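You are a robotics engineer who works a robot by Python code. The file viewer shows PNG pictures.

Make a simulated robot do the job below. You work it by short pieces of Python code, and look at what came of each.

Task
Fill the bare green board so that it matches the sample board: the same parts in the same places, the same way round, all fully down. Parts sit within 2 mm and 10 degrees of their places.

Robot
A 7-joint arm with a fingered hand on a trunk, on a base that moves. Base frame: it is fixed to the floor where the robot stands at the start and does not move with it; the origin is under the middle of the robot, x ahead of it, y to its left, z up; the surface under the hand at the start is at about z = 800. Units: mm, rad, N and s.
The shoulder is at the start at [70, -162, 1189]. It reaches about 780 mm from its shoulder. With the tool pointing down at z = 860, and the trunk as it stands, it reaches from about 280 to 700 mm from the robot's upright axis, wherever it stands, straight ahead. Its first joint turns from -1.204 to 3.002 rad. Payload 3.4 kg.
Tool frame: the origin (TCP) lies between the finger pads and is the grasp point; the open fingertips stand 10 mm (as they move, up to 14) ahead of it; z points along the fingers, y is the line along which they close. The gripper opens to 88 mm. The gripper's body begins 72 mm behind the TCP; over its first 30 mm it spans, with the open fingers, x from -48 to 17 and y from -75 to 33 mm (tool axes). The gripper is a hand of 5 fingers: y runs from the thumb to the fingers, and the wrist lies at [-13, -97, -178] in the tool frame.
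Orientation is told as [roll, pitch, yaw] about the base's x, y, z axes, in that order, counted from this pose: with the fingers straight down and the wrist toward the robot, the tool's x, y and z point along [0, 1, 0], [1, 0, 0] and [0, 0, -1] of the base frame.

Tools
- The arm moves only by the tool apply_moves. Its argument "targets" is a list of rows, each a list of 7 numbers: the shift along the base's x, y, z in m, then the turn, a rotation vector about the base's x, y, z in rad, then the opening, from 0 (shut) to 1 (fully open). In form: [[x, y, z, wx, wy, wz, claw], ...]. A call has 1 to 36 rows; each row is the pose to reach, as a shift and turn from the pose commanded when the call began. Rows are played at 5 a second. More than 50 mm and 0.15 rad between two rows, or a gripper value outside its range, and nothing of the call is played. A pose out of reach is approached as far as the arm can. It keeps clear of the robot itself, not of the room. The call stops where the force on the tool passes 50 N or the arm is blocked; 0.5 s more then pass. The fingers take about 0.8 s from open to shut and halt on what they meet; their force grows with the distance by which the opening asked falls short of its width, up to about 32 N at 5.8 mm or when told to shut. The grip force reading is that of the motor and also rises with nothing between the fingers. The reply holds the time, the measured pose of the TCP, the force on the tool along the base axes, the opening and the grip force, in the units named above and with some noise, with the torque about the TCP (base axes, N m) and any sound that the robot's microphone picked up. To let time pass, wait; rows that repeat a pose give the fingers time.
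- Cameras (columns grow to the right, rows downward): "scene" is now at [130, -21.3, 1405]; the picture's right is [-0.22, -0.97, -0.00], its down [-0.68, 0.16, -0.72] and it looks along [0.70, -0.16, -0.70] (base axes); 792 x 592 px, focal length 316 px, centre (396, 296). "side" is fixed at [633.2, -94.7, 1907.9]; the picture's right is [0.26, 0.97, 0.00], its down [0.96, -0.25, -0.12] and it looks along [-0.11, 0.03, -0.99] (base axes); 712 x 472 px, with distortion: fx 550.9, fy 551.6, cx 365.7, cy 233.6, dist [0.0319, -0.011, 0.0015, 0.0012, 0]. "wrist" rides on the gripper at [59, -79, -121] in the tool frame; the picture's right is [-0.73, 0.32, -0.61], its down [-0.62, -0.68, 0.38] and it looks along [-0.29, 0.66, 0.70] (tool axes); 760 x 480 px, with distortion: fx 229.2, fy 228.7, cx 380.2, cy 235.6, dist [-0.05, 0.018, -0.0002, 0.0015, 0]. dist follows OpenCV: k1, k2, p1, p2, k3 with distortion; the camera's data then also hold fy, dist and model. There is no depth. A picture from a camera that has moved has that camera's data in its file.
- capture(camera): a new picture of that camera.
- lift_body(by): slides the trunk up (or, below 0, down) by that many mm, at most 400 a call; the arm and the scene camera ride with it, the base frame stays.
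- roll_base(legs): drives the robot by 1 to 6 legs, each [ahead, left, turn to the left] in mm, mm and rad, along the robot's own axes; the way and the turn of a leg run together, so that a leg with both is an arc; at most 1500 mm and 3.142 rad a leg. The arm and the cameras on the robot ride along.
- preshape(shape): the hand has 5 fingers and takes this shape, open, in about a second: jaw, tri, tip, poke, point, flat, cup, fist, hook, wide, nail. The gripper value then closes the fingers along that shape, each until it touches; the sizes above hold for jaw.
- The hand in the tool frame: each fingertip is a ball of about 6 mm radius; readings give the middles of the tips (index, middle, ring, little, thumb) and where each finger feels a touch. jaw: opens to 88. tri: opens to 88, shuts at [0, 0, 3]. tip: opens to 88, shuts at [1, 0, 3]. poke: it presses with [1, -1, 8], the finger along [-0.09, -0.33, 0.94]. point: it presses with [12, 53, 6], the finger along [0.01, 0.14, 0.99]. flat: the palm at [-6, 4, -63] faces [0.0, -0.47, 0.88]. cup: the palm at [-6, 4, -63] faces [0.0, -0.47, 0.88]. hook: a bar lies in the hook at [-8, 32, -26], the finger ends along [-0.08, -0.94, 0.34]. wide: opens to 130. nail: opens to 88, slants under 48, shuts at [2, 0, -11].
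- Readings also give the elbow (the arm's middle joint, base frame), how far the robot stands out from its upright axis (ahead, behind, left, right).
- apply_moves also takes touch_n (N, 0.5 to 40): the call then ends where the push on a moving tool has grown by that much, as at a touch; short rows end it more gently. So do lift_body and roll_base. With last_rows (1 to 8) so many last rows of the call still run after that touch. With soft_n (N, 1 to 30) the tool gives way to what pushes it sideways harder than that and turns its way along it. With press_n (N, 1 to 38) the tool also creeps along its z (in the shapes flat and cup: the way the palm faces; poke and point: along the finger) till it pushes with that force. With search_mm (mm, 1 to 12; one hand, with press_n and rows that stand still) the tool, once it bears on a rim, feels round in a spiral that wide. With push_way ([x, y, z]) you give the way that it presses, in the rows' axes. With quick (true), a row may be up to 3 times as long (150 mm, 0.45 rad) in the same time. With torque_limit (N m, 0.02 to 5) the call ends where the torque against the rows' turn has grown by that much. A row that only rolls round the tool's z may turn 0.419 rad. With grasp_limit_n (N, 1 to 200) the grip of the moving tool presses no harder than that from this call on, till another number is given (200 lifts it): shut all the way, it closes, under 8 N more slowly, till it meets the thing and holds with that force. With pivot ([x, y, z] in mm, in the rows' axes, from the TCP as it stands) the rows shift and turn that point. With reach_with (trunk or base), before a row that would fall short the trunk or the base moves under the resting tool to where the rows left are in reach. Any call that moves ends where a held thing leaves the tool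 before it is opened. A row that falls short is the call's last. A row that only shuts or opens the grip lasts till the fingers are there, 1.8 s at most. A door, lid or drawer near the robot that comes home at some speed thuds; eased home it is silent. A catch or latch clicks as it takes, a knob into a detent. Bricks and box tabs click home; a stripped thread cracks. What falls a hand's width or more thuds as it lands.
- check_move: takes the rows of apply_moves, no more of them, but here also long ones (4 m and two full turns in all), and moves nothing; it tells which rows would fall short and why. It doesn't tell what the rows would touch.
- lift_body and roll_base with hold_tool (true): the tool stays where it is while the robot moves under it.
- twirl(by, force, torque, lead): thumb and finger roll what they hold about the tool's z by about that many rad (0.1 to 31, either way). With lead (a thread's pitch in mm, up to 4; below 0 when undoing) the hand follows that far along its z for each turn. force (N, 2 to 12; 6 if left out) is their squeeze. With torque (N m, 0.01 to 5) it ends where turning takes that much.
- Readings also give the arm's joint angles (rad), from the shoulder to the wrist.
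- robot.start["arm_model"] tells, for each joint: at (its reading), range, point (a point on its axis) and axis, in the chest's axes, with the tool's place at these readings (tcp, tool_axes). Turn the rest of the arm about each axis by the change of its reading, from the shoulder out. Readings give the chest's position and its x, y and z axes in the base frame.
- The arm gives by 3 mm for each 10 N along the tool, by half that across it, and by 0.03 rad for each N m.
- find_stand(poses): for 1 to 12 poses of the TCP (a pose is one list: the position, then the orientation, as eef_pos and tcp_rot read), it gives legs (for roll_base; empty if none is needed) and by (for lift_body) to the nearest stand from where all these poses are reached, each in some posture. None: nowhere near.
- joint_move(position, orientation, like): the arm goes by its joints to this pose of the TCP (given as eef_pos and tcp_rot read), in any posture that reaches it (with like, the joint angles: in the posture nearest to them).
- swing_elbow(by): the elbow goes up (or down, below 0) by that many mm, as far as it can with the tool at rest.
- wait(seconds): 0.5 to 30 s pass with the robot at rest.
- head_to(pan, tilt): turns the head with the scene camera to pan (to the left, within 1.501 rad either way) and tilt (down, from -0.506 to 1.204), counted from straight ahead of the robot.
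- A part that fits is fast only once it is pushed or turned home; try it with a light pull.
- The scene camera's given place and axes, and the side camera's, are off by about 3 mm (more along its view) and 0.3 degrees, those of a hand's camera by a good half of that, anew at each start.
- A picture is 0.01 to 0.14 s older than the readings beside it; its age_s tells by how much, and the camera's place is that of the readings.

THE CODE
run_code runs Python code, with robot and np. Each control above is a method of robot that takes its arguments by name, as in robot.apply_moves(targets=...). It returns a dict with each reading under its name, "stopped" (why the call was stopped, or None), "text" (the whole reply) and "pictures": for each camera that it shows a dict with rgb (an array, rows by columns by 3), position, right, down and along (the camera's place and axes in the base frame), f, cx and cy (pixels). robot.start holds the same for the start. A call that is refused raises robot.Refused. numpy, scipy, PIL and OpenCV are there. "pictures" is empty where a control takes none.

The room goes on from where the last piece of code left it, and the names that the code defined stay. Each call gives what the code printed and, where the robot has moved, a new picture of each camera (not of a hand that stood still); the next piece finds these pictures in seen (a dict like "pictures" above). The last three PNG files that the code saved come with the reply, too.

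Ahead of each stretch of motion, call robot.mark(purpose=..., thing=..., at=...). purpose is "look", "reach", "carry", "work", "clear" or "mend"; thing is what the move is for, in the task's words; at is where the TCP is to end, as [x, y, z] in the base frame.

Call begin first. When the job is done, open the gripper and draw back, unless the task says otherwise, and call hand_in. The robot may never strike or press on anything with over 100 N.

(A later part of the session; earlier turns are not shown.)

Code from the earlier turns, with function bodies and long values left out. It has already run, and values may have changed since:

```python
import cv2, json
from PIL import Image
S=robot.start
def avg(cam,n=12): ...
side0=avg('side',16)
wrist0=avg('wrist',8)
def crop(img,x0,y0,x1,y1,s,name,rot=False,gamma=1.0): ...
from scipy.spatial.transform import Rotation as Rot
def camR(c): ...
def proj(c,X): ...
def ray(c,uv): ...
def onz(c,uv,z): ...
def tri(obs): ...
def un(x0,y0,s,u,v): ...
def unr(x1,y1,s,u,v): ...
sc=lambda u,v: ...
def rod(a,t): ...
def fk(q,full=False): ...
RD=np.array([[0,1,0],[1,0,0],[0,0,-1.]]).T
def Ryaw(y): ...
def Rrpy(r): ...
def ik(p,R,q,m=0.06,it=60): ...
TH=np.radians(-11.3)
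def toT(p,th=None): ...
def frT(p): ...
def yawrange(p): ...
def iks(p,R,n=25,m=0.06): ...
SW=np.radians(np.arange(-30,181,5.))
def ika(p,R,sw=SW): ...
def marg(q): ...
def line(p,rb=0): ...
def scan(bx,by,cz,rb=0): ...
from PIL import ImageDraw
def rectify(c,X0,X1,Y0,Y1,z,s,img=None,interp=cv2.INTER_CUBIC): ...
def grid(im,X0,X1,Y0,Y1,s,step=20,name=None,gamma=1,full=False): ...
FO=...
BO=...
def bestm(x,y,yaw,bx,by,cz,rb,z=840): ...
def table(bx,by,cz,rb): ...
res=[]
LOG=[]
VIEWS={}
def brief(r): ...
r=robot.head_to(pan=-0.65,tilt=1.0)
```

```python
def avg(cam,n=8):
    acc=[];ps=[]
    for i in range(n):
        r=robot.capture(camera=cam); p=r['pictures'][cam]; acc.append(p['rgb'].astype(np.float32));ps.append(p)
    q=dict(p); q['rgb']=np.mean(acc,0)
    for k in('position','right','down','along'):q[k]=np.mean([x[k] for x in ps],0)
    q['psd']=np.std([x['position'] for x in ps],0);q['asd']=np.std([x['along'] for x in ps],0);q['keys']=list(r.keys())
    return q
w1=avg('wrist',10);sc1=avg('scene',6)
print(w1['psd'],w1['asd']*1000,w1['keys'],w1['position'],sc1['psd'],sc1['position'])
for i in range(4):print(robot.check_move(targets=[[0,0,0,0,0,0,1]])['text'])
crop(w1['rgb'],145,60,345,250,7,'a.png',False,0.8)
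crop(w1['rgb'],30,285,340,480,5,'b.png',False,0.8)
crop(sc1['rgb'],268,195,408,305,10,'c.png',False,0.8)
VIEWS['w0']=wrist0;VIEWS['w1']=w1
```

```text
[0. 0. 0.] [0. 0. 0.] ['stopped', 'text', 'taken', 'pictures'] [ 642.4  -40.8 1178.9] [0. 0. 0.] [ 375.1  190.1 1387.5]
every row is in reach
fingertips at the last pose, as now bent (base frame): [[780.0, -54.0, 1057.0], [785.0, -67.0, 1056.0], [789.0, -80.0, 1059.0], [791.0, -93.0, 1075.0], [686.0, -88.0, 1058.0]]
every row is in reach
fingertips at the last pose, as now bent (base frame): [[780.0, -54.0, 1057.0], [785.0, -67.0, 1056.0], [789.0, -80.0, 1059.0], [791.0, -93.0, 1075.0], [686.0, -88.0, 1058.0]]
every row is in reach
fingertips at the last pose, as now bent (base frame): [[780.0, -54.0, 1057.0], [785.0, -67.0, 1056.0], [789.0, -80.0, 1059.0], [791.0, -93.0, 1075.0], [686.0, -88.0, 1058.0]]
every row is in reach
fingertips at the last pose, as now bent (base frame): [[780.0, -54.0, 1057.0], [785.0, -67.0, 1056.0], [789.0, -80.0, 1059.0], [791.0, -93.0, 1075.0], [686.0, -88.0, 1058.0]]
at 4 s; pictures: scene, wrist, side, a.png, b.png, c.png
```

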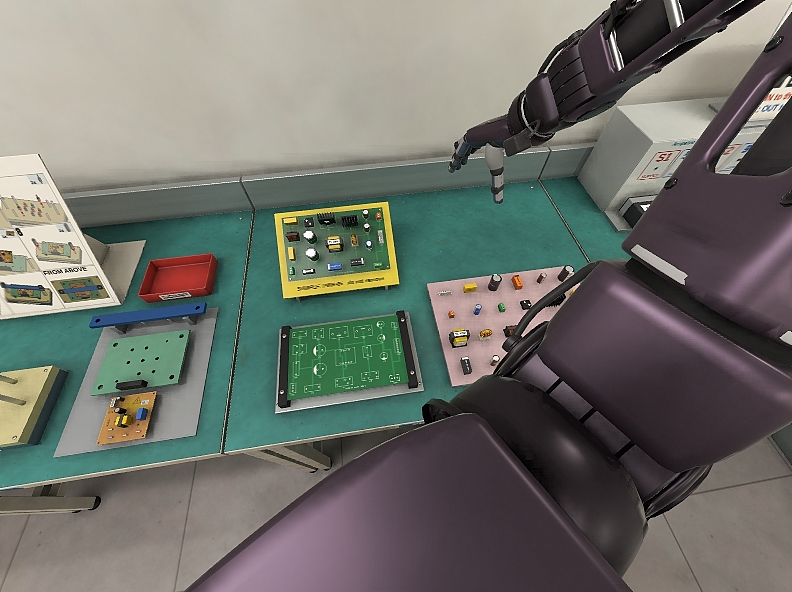

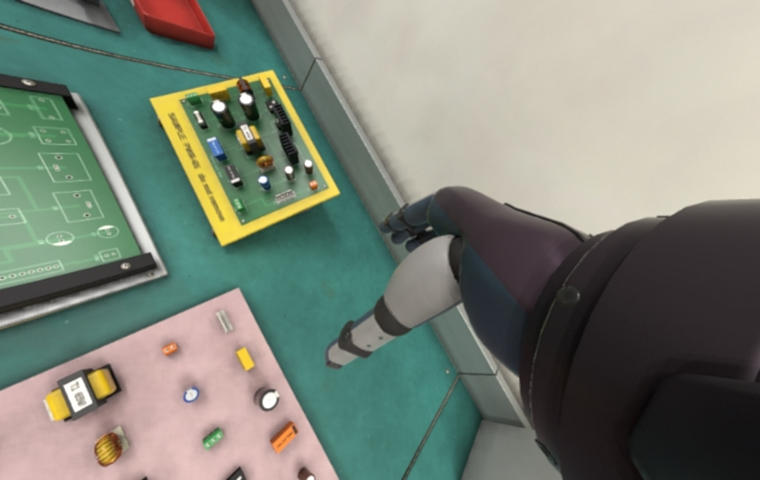

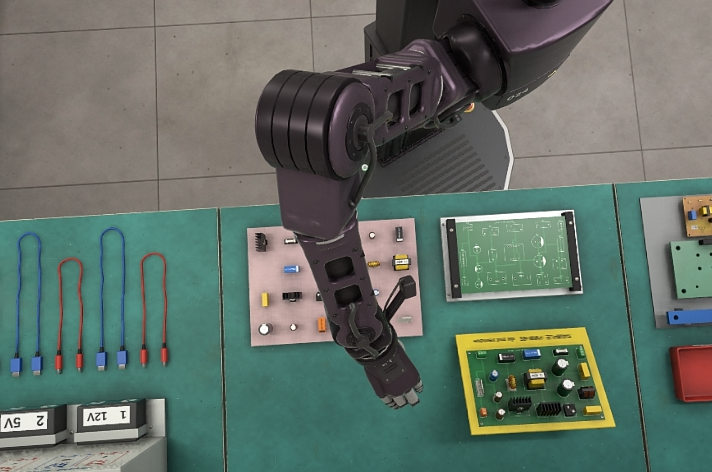

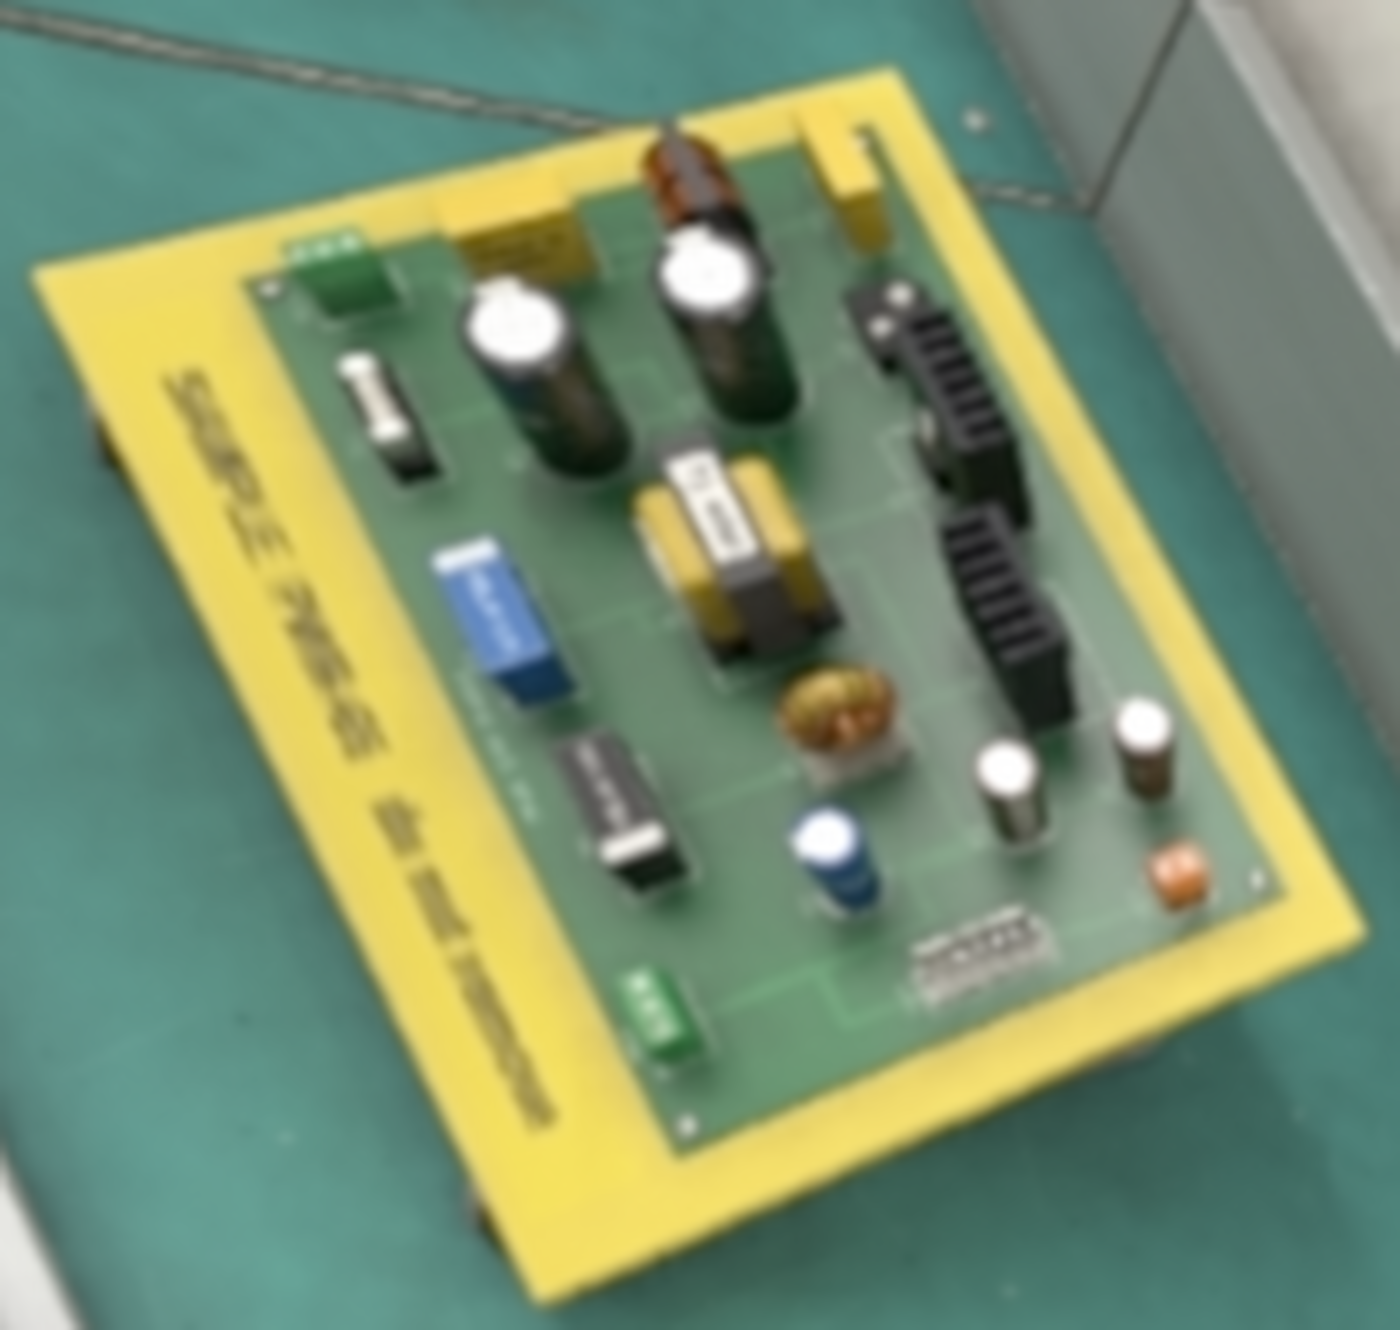

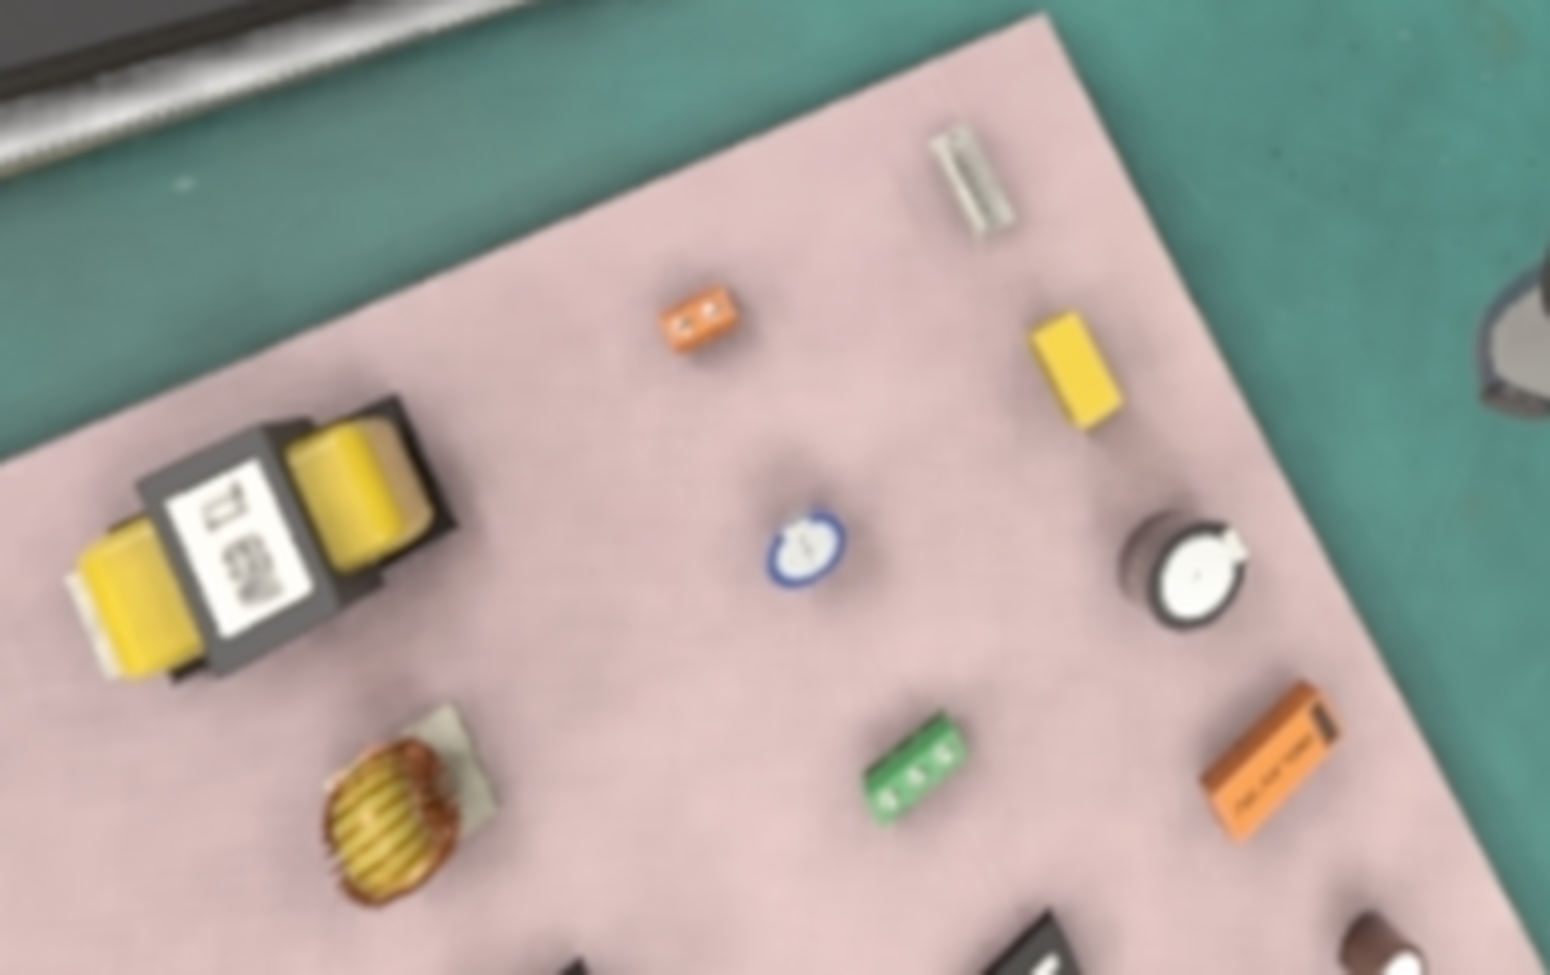

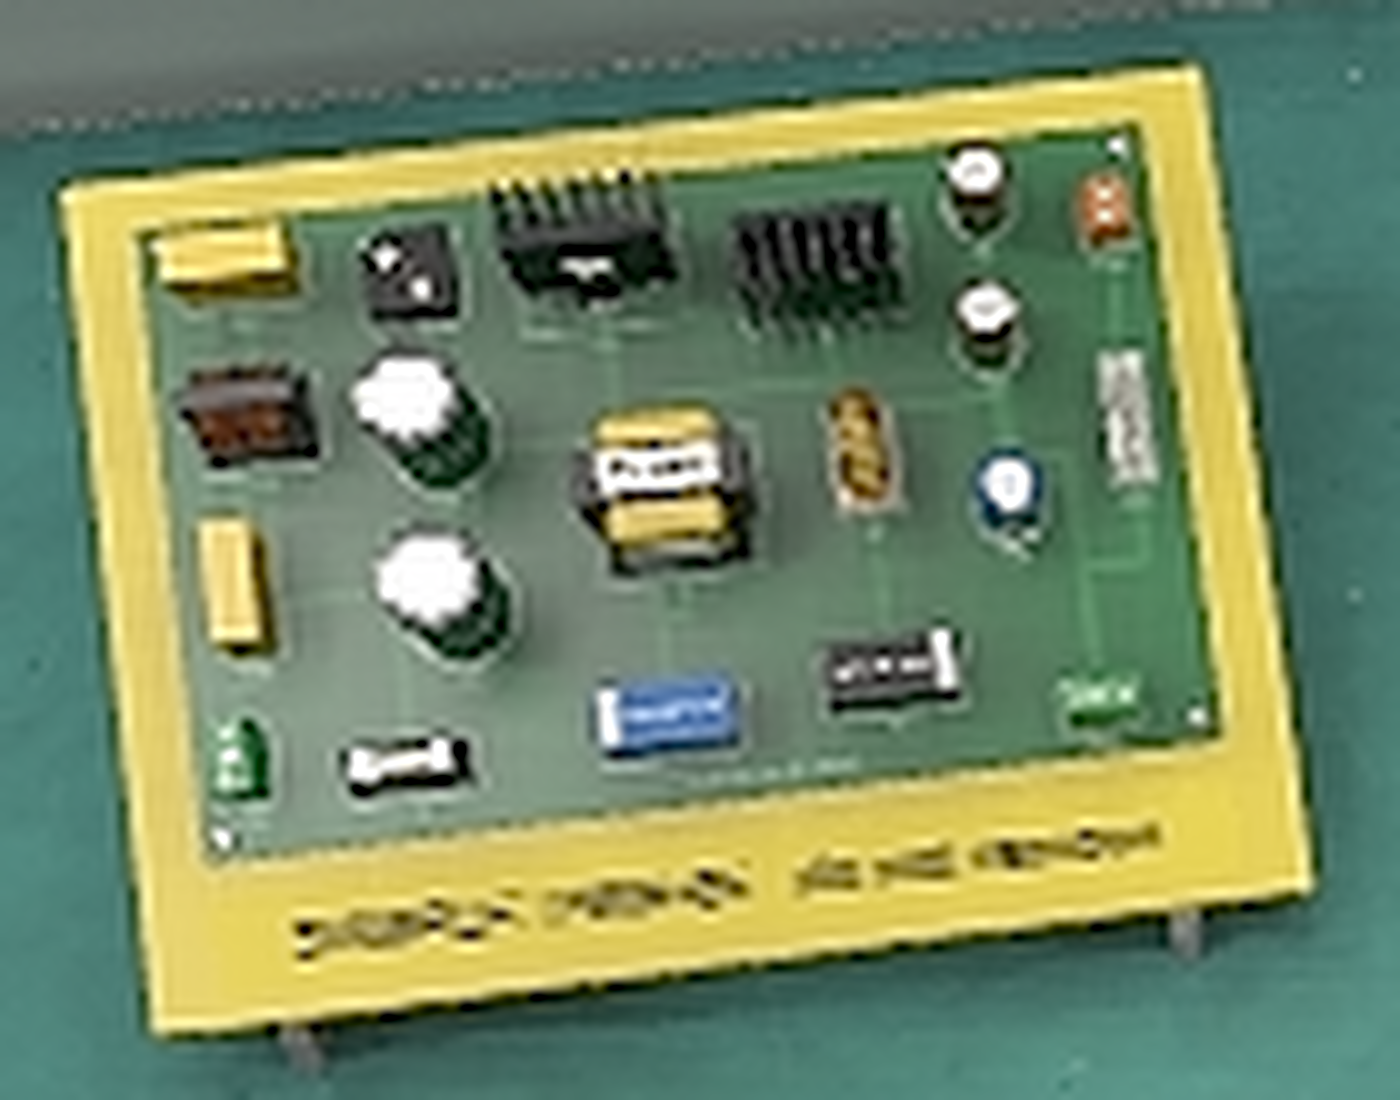

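```python
CH=np.array([260.5,199.5,1188.7]);HD=0.303
def toC(p,R,cz):
    Rz=rod(np.array([0,0,1.]),-HD);return Rz@(np.array(p)-np.array([CH[0],CH[1],cz])),Rz@R
def frC(p,cz): return rod(np.array([0,0,1.]),HD)@p+np.array([CH[0],CH[1],cz])
qn=np.array(r['joint angles'])
for tg,yw in [((790,70,1010),0),((790,70,960),0),((790,70,900),0)]:
    p,R=toC(frT(tg),Ryaw(TH+np.radians(yw)),1324);q,el=ika(p,R);m=marg(q)[:,0]
    print(tg);
    for i in range(6,30,3):print('  ',int(np.degrees(SW[i])),q[i,0],round(m[i],2),el[i])
p,R=toC(frT((790,70,960)),Ryaw(TH),1324);q,el=ika(p,R);qg=q[18,0]
for s in np.linspace(0,1,11):
    t,Rt,P_,A_=fk(qn+(qg-qn)*s,True);print(round(s,1),toT(frC(t,1324)),toT(frC(P_[3],1324)),Rt[:,2])
```

```text
(790, 70, 1010)
   0 [ 0.26  0.23  0.71  1.92  0.14 -1.63 -0.18] -0.22 [ 166.17 -247.12 -281.29]
   14 [ 0.13  0.39  0.58  1.92  0.28 -1.58  0.04] -0.17 [ 130.59 -289.93 -274.48]
   29 [ 0.02  0.56  0.46  1.92  0.4  -1.51  0.26] -0.09 [ 101.37 -333.43 -254.49]
   45 [-0.07  0.74  0.34  1.92  0.5  -1.41  0.46] 0.01 [  80.5  -374.64 -222.69]
   59 [-0.16  0.93  0.23  1.92  0.59 -1.29  0.66] 0.13 [  69.39 -410.76 -181.24]
   75 [-0.22  1.12  0.12  1.92  0.65 -1.15  0.86] 0.26 [  68.82 -439.32 -132.98]
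   90 [-0.25  1.32 -0.03  1.92  0.68 -1.01  1.07] 0.4 [  78.8  -458.39  -81.19]
   105 [ 0.17  1.51 -0.62  1.92  0.67 -0.87  1.29] 0.54 [  98.67 -466.65  -29.4 ]
(790, 70, 960)
   0 [ 0.2   0.18  0.72  1.82  0.15 -1.46 -0.21] -0.04 [ 149.84 -232.17 -290.52]
   14 [ 0.08  0.33  0.57  1.82  0.26 -1.41  0.01] 0.0 [ 116.35 -273.65 -284.34]
   29 [-0.02  0.5   0.43  1.82  0.36 -1.35  0.22] 0.07 [  90.01 -316.75 -266.23]
   45 [-0.1   0.67  0.3   1.82  0.44 -1.26  0.43] 0.15 [  72.62 -358.54 -237.41]
   59 [-0.16  0.86  0.16  1.82  0.5  -1.16  0.65] 0.25 [  65.36 -396.18 -199.86]
   75 [-0.19  1.05  0.    1.82  0.55 -1.05  0.86] 0.37 [  68.72 -427.09 -156.12]
   90 [-0.14  1.24 -0.22  1.82  0.56 -0.93  1.08] 0.48 [  82.48 -449.18 -109.19]
   105 [ 0.23  1.41 -0.76  1.82  0.55 -0.81  1.33] 0.6 [ 105.69 -460.93  -62.26]
(790, 70, 900)
   0 [ 0.15  0.14  0.73  1.66  0.15 -1.24 -0.24] 0.17 [ 137.43 -220.81 -296.24]
   14 [ 0.04  0.28  0.56  1.66  0.24 -1.2  -0.03] 0.21 [ 107.05 -259.52 -290.96]
   29 [-0.04  0.44  0.4   1.66  0.31 -1.15  0.19] 0.27 [  84.24 -300.62 -275.49]
   45 [-0.11  0.61  0.24  1.66  0.38 -1.08  0.41] 0.34 [  70.55 -341.31 -250.88]
   59 [-0.14  0.78  0.07  1.66  0.42 -0.99  0.63] 0.42 [  66.91 -378.81 -218.8 ]
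   75 [-0.14  0.96 -0.13  1.66  0.45 -0.91  0.86] 0.51 [  73.57 -410.58 -181.45]
   90 [-0.04  1.13 -0.4   1.66  0.45 -0.82  1.11] 0.6 [  90.08 -434.45 -141.37]
   105 [ 0.25  1.28 -0.87  1.66  0.41 -0.73  1.38] 0.69 [ 115.31 -448.79 -101.29]
0.0 [ 732.88   73.15 1195.31] [ 480.2    -1.49 1569.61] [-0. -0. -1.]
0.1 [ 750.96   84.32 1168.46] [ 498.65  -34.54 1535.72] [ 0.04 -0.02 -1.  ]
0.2 [ 768.8    96.38 1145.63] [ 513.08  -62.89 1496.29] [ 0.09 -0.03 -1.  ]
0.3 [ 786.03  107.16 1126.41] [ 523.09  -85.87 1452.42] [ 0.14 -0.05 -0.99]
0.4 [ 801.98  114.64 1109.72] [ 528.43 -102.93 1405.3 ] [ 0.18 -0.06 -0.98]
0.5 [ 815.64  117.25 1093.81] [ 528.96 -113.7  1356.16] [ 0.21 -0.08 -0.97]
0.6 [ 825.58  114.27 1076.55] [ 524.67 -117.93 1306.28] [ 0.23 -0.09 -0.97]
0.7 [ 830.01  106.01 1055.79] [ 515.71 -115.54 1256.96] [ 0.21 -0.1  -0.97]
0.8 [ 826.91   93.96 1029.86] [ 502.33 -106.59 1209.46] [ 0.17 -0.09 -0.98]
0.9 [814.28  80.63 997.98] [ 484.9   -91.29 1165.  ] [ 0.09 -0.06 -0.99]
1.0 [790.45  69.24 960.67] [ 463.93  -70.02 1124.7 ] [ 0. -0. -1.]
at 4 s; pictures: none, as the robot has not moved
```

```python
tg=frT((800,80,920))
robot.mark(purpose='look',thing='sample board',at=[float(x) for x in tg])
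r=robot.lift_body(by=135);brief(r)
p,R=toC(tg,Ryaw(TH),1324);q,el=ika(p,R)
r=robot.joint_move(position=[float(x) for x in tg],orientation=[0,0,float(TH)],like=[float(x) for x in q[21,0]]);print(r['text'])
w2=avg('wrist',12);VIEWS['w2']=w2
print(tg,w2['position'])
crop(w2['rgb'],0,0,400,330,4,'a.png',False,0.8)
```

```text
{'stopped': None, 'time_s': 5.8, 'eef_pos': [733.8, -74.5, 1193.3], 'tcp_rot': [0.0, 0.001, 0.303], 'ft_force': [-0.4, 0.4, 0.2], 'opening': 87.7, 'grasp_force': 0.0, 'joint angles': [-0.086, 2.56, -0.723, 2.135, 0.869, 0.178, 1.395], 'elbow': [471.4, -92.2, 1565.2], 'chest position': [261.8, 199.0, 1323.0], 'robot x, y, heading': [261.0, 203.8, 0.3]}
time_s: 9.3
eef_pos: [800.5, -78.4, 919.8]
tcp_rot: [0.004, -0.001, -0.192]
ft_force: [-0.1, -0.2, -0.2]
moment: [0.0, 0.02, 0.0]
opening: 88.0
grasp_force: 0.1
shape: jaw
fingertips: [[4.9, 49.0, 1.3], [-9.7, 49.8, 3.3], [-22.9, 49.6, 0.0], [-35.3, 48.1, -16.3], [-0.7, -50.7, 1.7]]
joint angles: [-0.084, 0.991, -0.145, 1.707, 0.478, -0.97, 0.869]
elbow: [463.1, -169.9, 1148.9]
trunk travel left (down, up): [-810.0, 130.0]
robot x, y, heading: [261.0, 203.9, 0.3]
stands out: [487.0, 261.0, 261.0, 491.0]
chest position: [261.9, 198.8, 1323.0]
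chest axes: [[0.9547, 0.2976, 0.0], [-0.2976, 0.9547, 0.0023], [0.0007, -0.0022, 1.0]]
head pan, tilt: [-0.649, 1.0]
[800.17 -78.31 920.  ] [ 734.3   -5.9 1039.9]
at 9 s; pictures: scene, wrist, side, a.png
```

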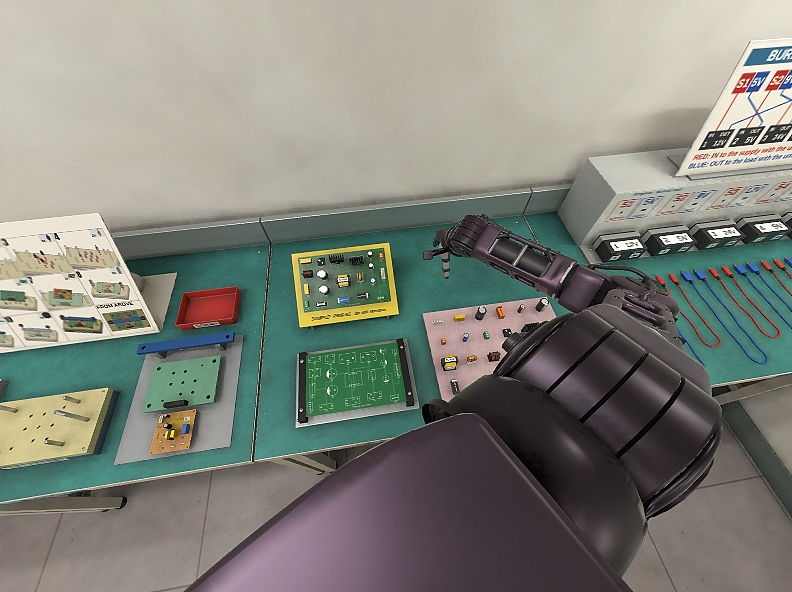

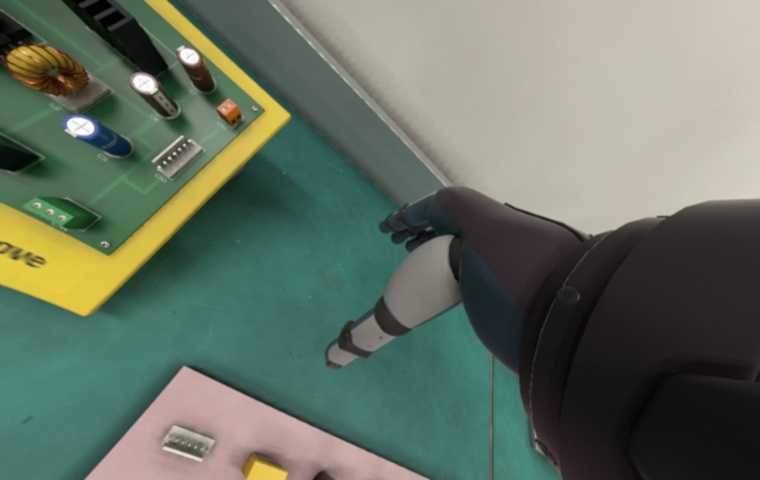

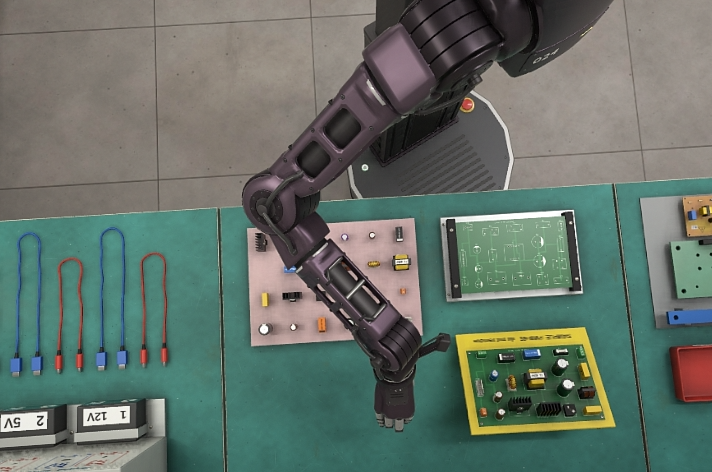

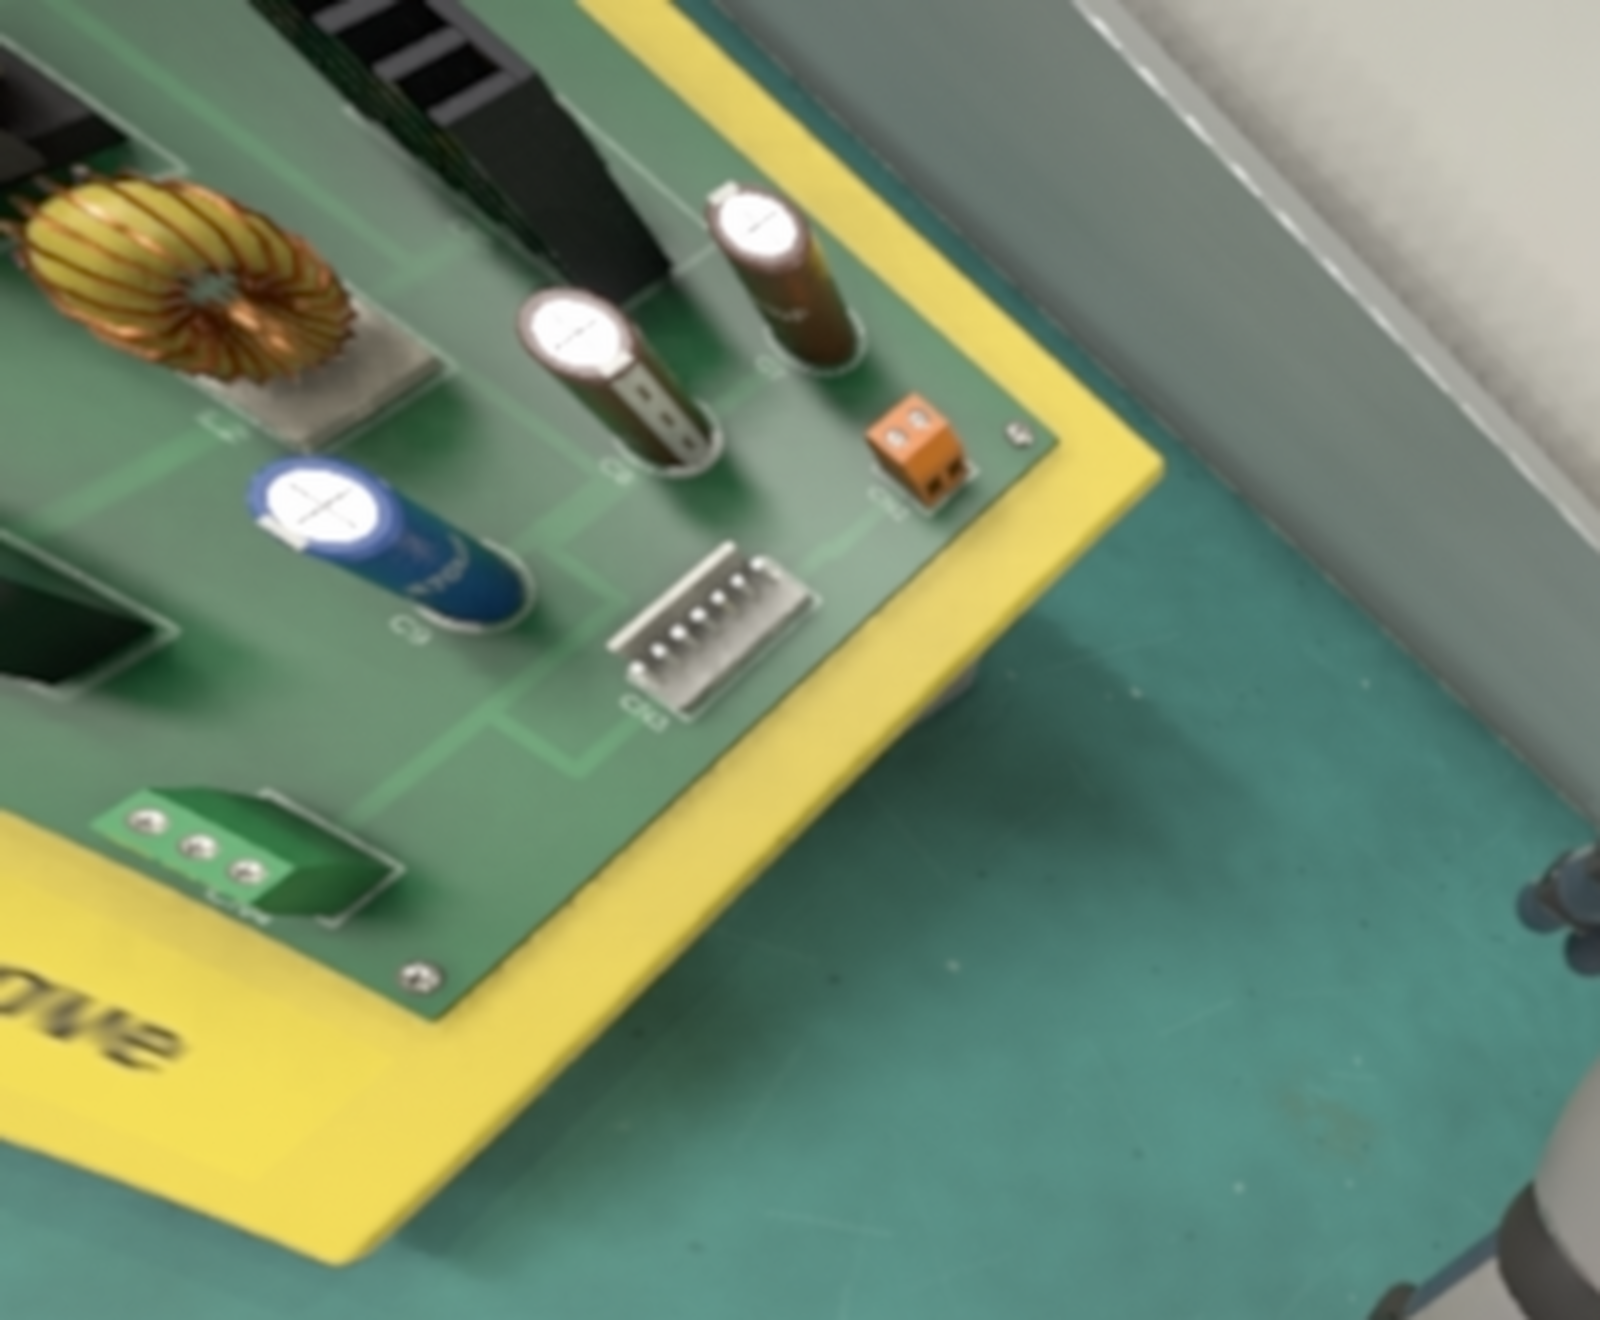

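```python
crop(w2['rgb'],150,410,300,480,10,'a.png',False,1.0)
robot.mark(purpose='reach',thing='first part on the foam',at=[float(x) for x in tg])
r=robot.preshape(shape='tip');print(r['text'])
w3=avg('wrist',8);VIEWS['w3']=w3
crop(w3['rgb'],280,150,600,420,4,'b.png',False,0.7)
s3=avg('side',3);sc3=avg('scene',3)
crop(s3['rgb'],350,320,460,440,8,'c.png',False,0.7)
```

```text
time_s: 10.2
eef_pos: [800.7, -78.4, 920.0]
tcp_rot: [0.004, -0.001, -0.192]
ft_force: [0.6, -0.4, 0.3]
moment: [0.01, 0.02, -0.04]
opening: 85.8
grasp_force: 0.0
shape: tip
fingertips: [[-0.7, 48.1, 2.4], [-7.0, -3.1, -38.2], [-20.8, -5.4, -44.4], [-31.2, -6.8, -48.0], [-0.7, -50.7, 1.7]]
joint angles: [-0.084, 0.991, -0.145, 1.707, 0.478, -0.97, 0.869]
elbow: [463.1, -169.9, 1148.9]
trunk travel left (down, up): [-810.0, 130.0]
robot x, y, heading: [261.0, 203.8, 0.3]
stands out: [484.0, 261.0, 261.0, 490.0]
chest position: [261.9, 198.8, 1323.0]
chest axes: [[0.9547, 0.2976, 0.0], [-0.2976, 0.9547, 0.0023], [0.0007, -0.0022, 1.0]]
head pan, tilt: [-0.649, 1.0]
at 10 s; pictures: scene, wrist, side, a.png, b.png, c.png
```

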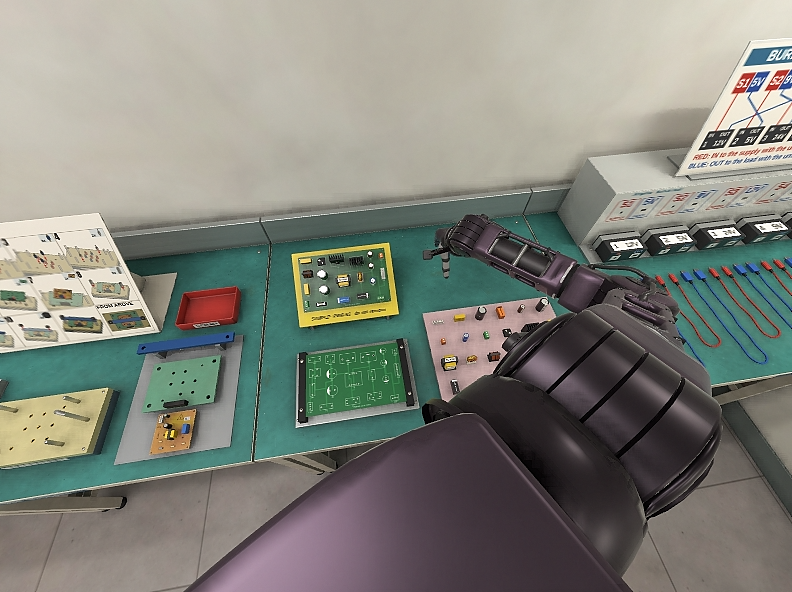

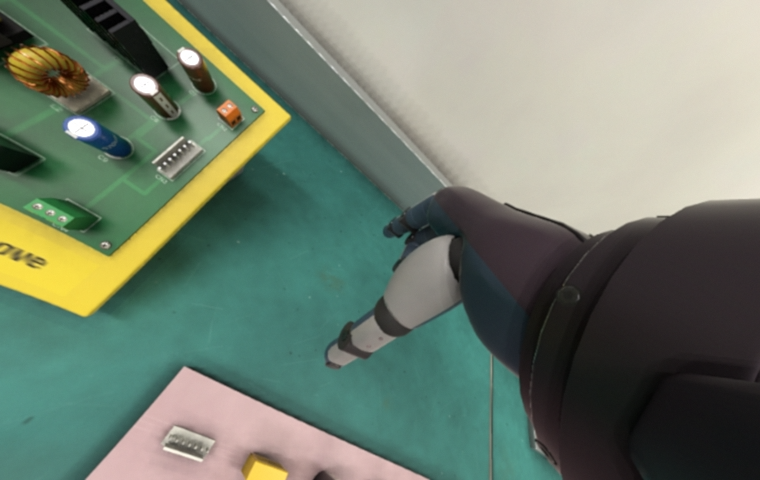

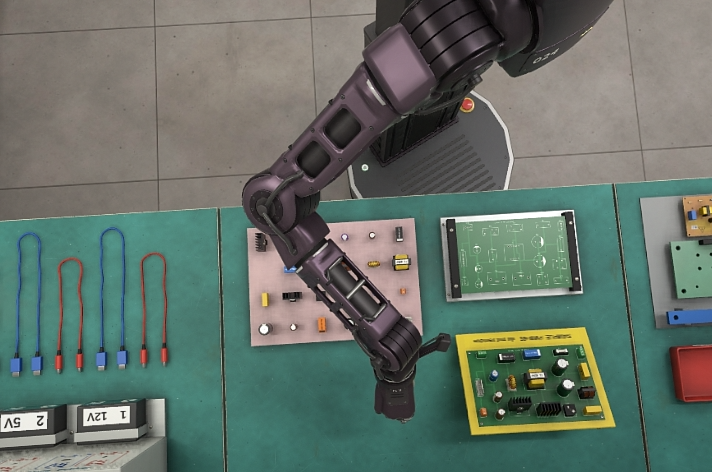

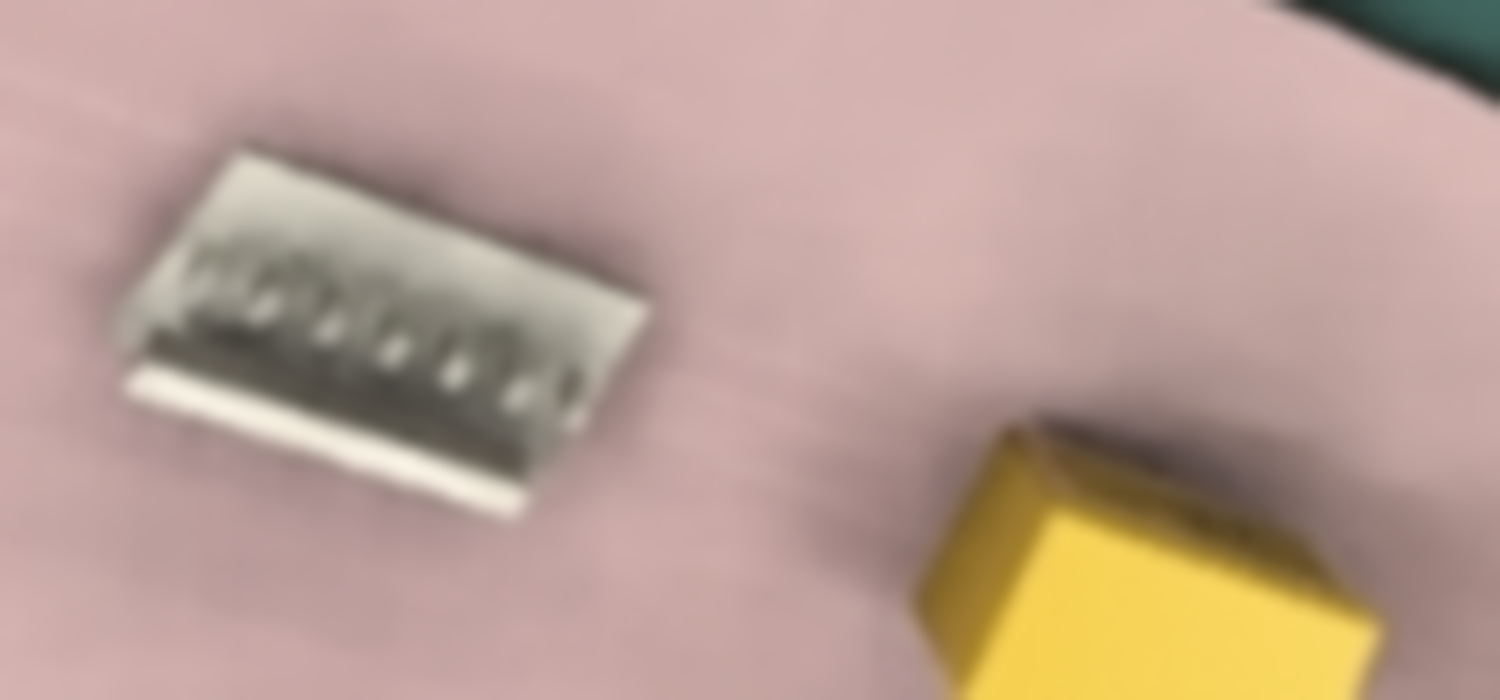

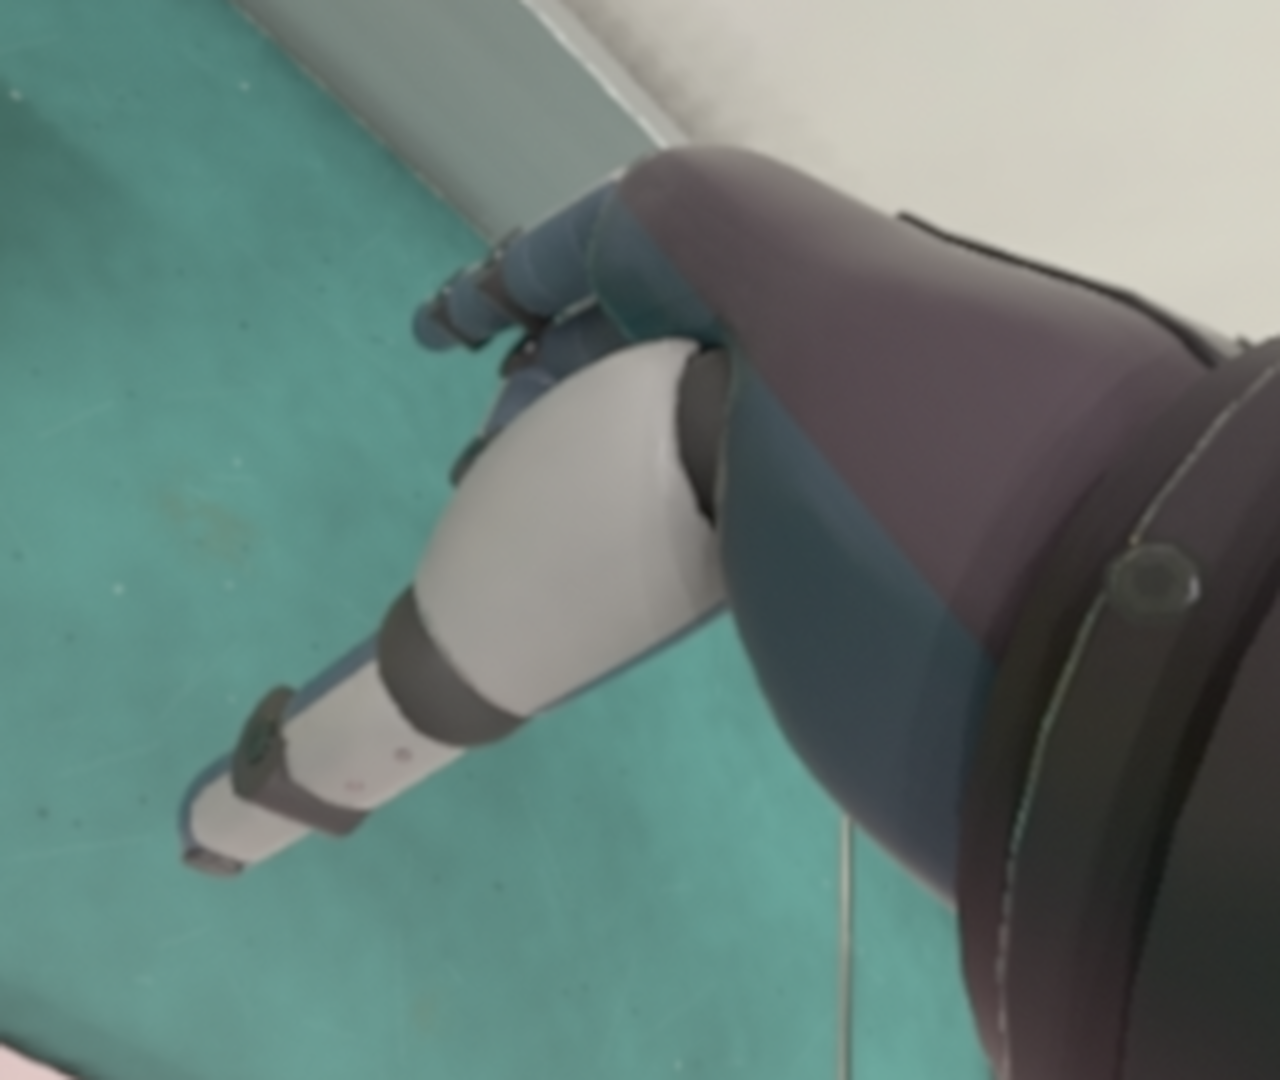

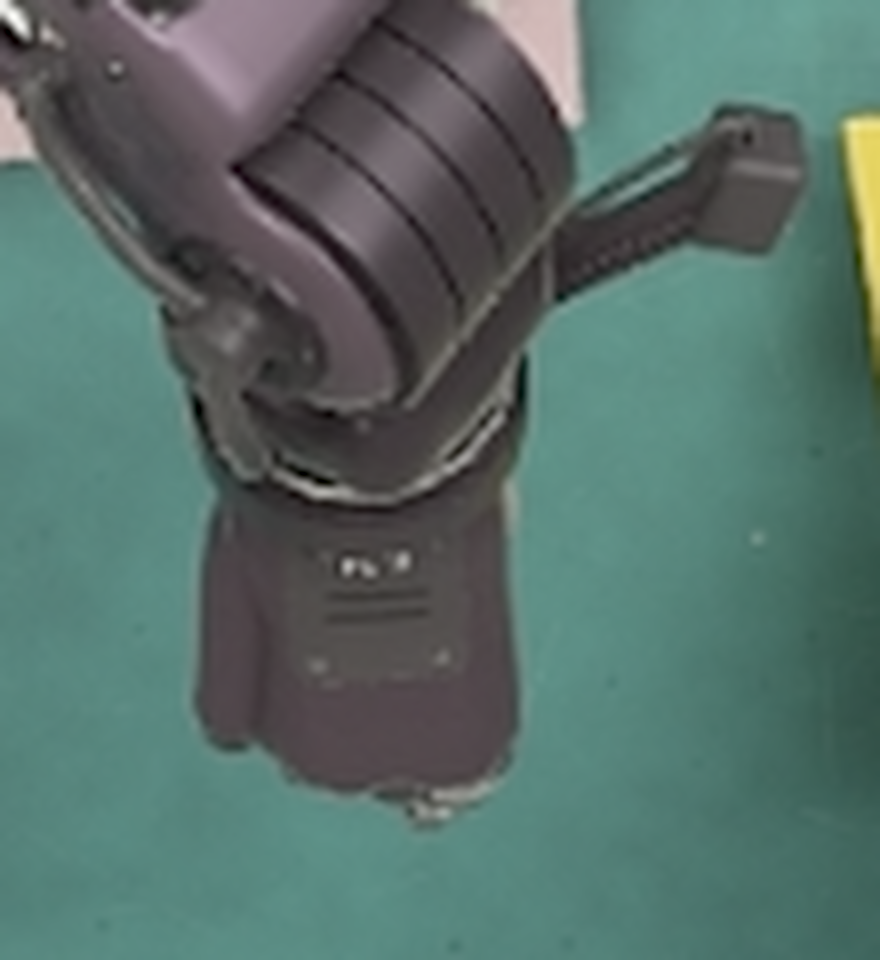

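```python
print(w2['position'],w3['position'],w2['along']*1000,w3['along']*1000)
print(toT(np.array([261.5,199,0])),0.303-TH)
table(217,246,1323,0.5)
RD_=RD
def camMount(c,r):
    R=Rrpy(r['tcp_rot']);return R.T@(c['position']-np.array(r['eef_pos'])),camR(c)@R
MS=[camMount(wrist0,S),camMount(w3,r),camMount(w2,dict(eef_pos=[800.5,-78.4,919.8],tcp_rot=[0.004,-0.001,-0.192])),camMount(w1,dict(eef_pos=[734.4,-73.9,1058.3],tcp_rot=[0,0.001,0.303])),camMount(w1,dict(eef_pos=[734.7,-75.8,1058.8],tcp_rot=[0.001,-0.001,0.303]))]
for m in MS:print(m[0],np.round(m[1].ravel()*1000,1))
```

```text
[ 734.3   -5.9 1039.9] [ 734.4   -6.  1040.1] [ 590.3 -408.6 -696.2] [ 590.6 -408.5 -696. ]
[217.44 246.38   0.  ] 0.5002222054753592
stand 217 246 1323 0.5
header:0,90,180 | xa:0,90,180? | biga:-90?,0,90 | brownb:-90,0 | bigb:-90,0 | oterm:-90?,0,90,180 | bluecap:0,90,180 | gta:0,90,180? | bridge:-90?,0,90,180? | hsa:-90,0,90 | xb:-90,0 | trafo:-90?,0,90,180 | toroid:-90?,0,90,180 | choke:-90?,0,90,180 | bluerel:-90,0,90 | blackrel:0,90,180 | browna:0,90,180 | gtb:-90?,0,90,180 | fuse:-90?,0,90,180? | hsb:-90,0,90
X1:0?,90,180? | BR:0?,90,180 | HS1:0?,90,180 | HS2:-90?,0,90,180 | CA:-90?,0,90,180 | CB:-90?,0,90,180 | OT:-90?,0,90,180 | CH:0?,90,180 | BA:0?,90,180 | BB:-90?,0?,90,180 | X2:90,180 | GA:-90?,90,180 | FU:-90?,90,180 | RB:-90?,0?,90,180 | RK:-90?,0,90,180 | GB:-90?,0,90,180 | TR:-90?,0,90,180 | TO:-90?,0,90,180 | CC:-90?,0,90,180 | HD:-90?,0,90,180
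[  58.72  -79.5  -121.24] [-725.9  321.5 -608.1 -623.8 -680.2  385.  -289.8  658.8  694.3]
[  58.9   -78.78 -119.94] [-725.3  322.4 -608.2 -623.8 -681.5  382.7 -291.1  657.   695.5]
[  59.02  -78.7  -119.94] [-725.1  322.8 -608.3 -624.  -681.6  382.2 -291.2  656.7  695.7]
[  59.04  -78.05 -120.52] [-727.5  321.5 -606.1 -622.1 -681.7  385.1 -289.4  657.2  695.9]
[  61.07  -77.53 -120.12] [-726.9  322.7 -606.2 -622.5 -682.5  383.1 -290.1  655.8  697. ]
at 10 s; pictures: none, as the robot has not moved
```

```python
def meanrot(Rs):
    u,_,vt=np.linalg.svd(np.mean(Rs,0));return u@vt
MP=np.array([59.0,-78.8,-120.5]);MR=meanrot([m[1] for m in MS])   # camera place in tool; rows = camera axes in tool
def tcp_of(c):
    R=camR(c).T@MR;return c['position']-R@MP,R
def rpy(R): return Rot.from_matrix(R@RD.T).as_euler('xyz')
def show_pose(c):
    p,R=tcp_of(c);e=np.degrees(rpy(rod(np.array([0,0,1.]),-TH)@R));return toT(p),e
CMD=dict(p=np.array(tg,float),yaw=0.0,rv=np.zeros(3),g=1.0)   # base-frame place, bench yaw in degrees (unwrapped), small tilt correction
def Rcmd(yaw,rv): return Rot.from_rotvec(rv).as_matrix()@Ryaw(TH+np.radians(yaw))
def mkrows(wps,g=None,step=42.,rstep=0.135,blend=25.,ease=True,rv=None,gspan=(0,.7),ywin=None):
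    "wps: list of (X,Y,Z,yaw) in bench frame"
    P=[np.r_[toT(CMD['p']),CMD['yaw']]]+[np.array(w,float) for w in wps]
    k=step/np.degrees(rstep);sc=np.array([1,1,1,k]);Q=[p*sc for p in P]
    nrm=lambda d:np.maximum(np.linalg.norm(d[...,:3],axis=-1),np.abs(d[...,3]))
    pts_=[Q[0]]
    for i in range(1,len(Q)-1):
        a,b,c=Q[i-1],Q[i],Q[i+1];la,lc=nrm(b-a),nrm(c-b)
        ra=min(blend,la*.5)/max(la,1e-9);rc=min(blend*2,lc*.5)/max(lc,1e-9)
        if la>lc: ra=min(blend*2,la*.5)/max(la,1e-9);rc=min(blend,lc*.5)/max(lc,1e-9)
        p0=b+(a-b)*ra;p2=b+(c-b)*rc
        for t in np.linspace(0,1,12):pts_.append((1-t)**2*p0+2*t*(1-t)*b+t*t*p2)
    pts_.append(Q[-1]);pts_=np.array(pts_)
    s=np.r_[0,np.cumsum(nrm(np.diff(pts_,axis=0))+1e-9)];L=s[-1]
    n=1
    while True:
        w=np.ones(n)
        if ease and n>=3:
            w=np.minimum(w,np.minimum((np.arange(n)+1)*.4,(n-np.arange(n))*.3))
        if L*w.max()/w.sum()<=step:break
        n+=1
    u=np.cumsum(w)/w.sum();rows=[];g1=CMD['g'] if g is None else g;rv1=CMD['rv'] if rv is None else np.array(rv)
    R0=Rcmd(CMD['yaw'],CMD['rv'])
    for f in u:
        x=np.array([np.interp(f*L,s,pts_[:,j]) for j in range(4)])/sc
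        dR=Rot.from_matrix(Rcmd(x[3],CMD['rv']+(rv1-CMD['rv'])*f)@R0.T).as_rotvec()
        gg=CMD['g']+(g1-CMD['g'])*np.clip((f-gspan[0])/(gspan[1]-gspan[0]),0,1)
        rows.append([*map(float,(frT(x[:3])-CMD['p'])/1000),*map(float,dR),float(gg)])
    return rows,dict(p=frT(P[-1][:3]),yaw=P[-1][3],rv=rv1,g=g1)
def chk(wps,**k):
    rows,_=mkrows(wps,**k);t=robot.check_move(targets=rows)['text'];print(len(rows),'rows:',t.split('\n')[0]);return 'every row' in t
def rep(r):
    print('t',r['time_s'],'stop',r['stopped'],'eef',toT(r['eef_pos']),'F',toT(r['ft_force']),'M',r['moment'],'open',r['opening'],'gf',r['grasp_force'],'tips',r['fingertips'][0],r['fingertips'][4],'q',r['joint angles'],'cz',r['chest position'][2])
    known=('time_s','eef_pos','tcp_rot','ft_force','moment','opening','grasp_force','shape','fingertips','joint angles','elbow','trunk travel','robot x','stands out','chest','head pan')
    for l in r['text'].split('\n'):
        if not l.startswith(known):print('   >',l)
def go(wps,g=None,extra=0,mk={},**kw):
    global CMD,LAST
    rows,end=mkrows(wps,g,**mk);rows+= [rows[-1]]*extra
    r=robot.apply_moves(targets=rows,**kw);CMD=end;LAST=r;LOG.append(r);rep(r)
    if 'wrist' in r['pictures']: MS.append(camMount(r['pictures']['wrist'],r))
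    return r
def look(name,n=8):
    c=avg('wrist',n);c['tips']=np.array(LAST['fingertips']);c['cmd']=dict(CMD);VIEWS[name]=c
    p,e=show_pose(c);print(name,'tcp',p,e,'cmd',toT(CMD['p']),CMD['yaw']);return c
def mark(purpose,thing,at): robot.mark(purpose=purpose,thing=thing,at=[float(x) for x in frT(at[:3])])
print(show_pose(w3))
chk([(620,-80,920,75),(573,-111,868,90)],g=.5)
```

```text
(array([800.55,  79.78, 919.5 ]), array([ 0.16, -0.04,  0.31]))
14 rows: every row is in reach
at 10 s; pictures: scene, wrist, side
```

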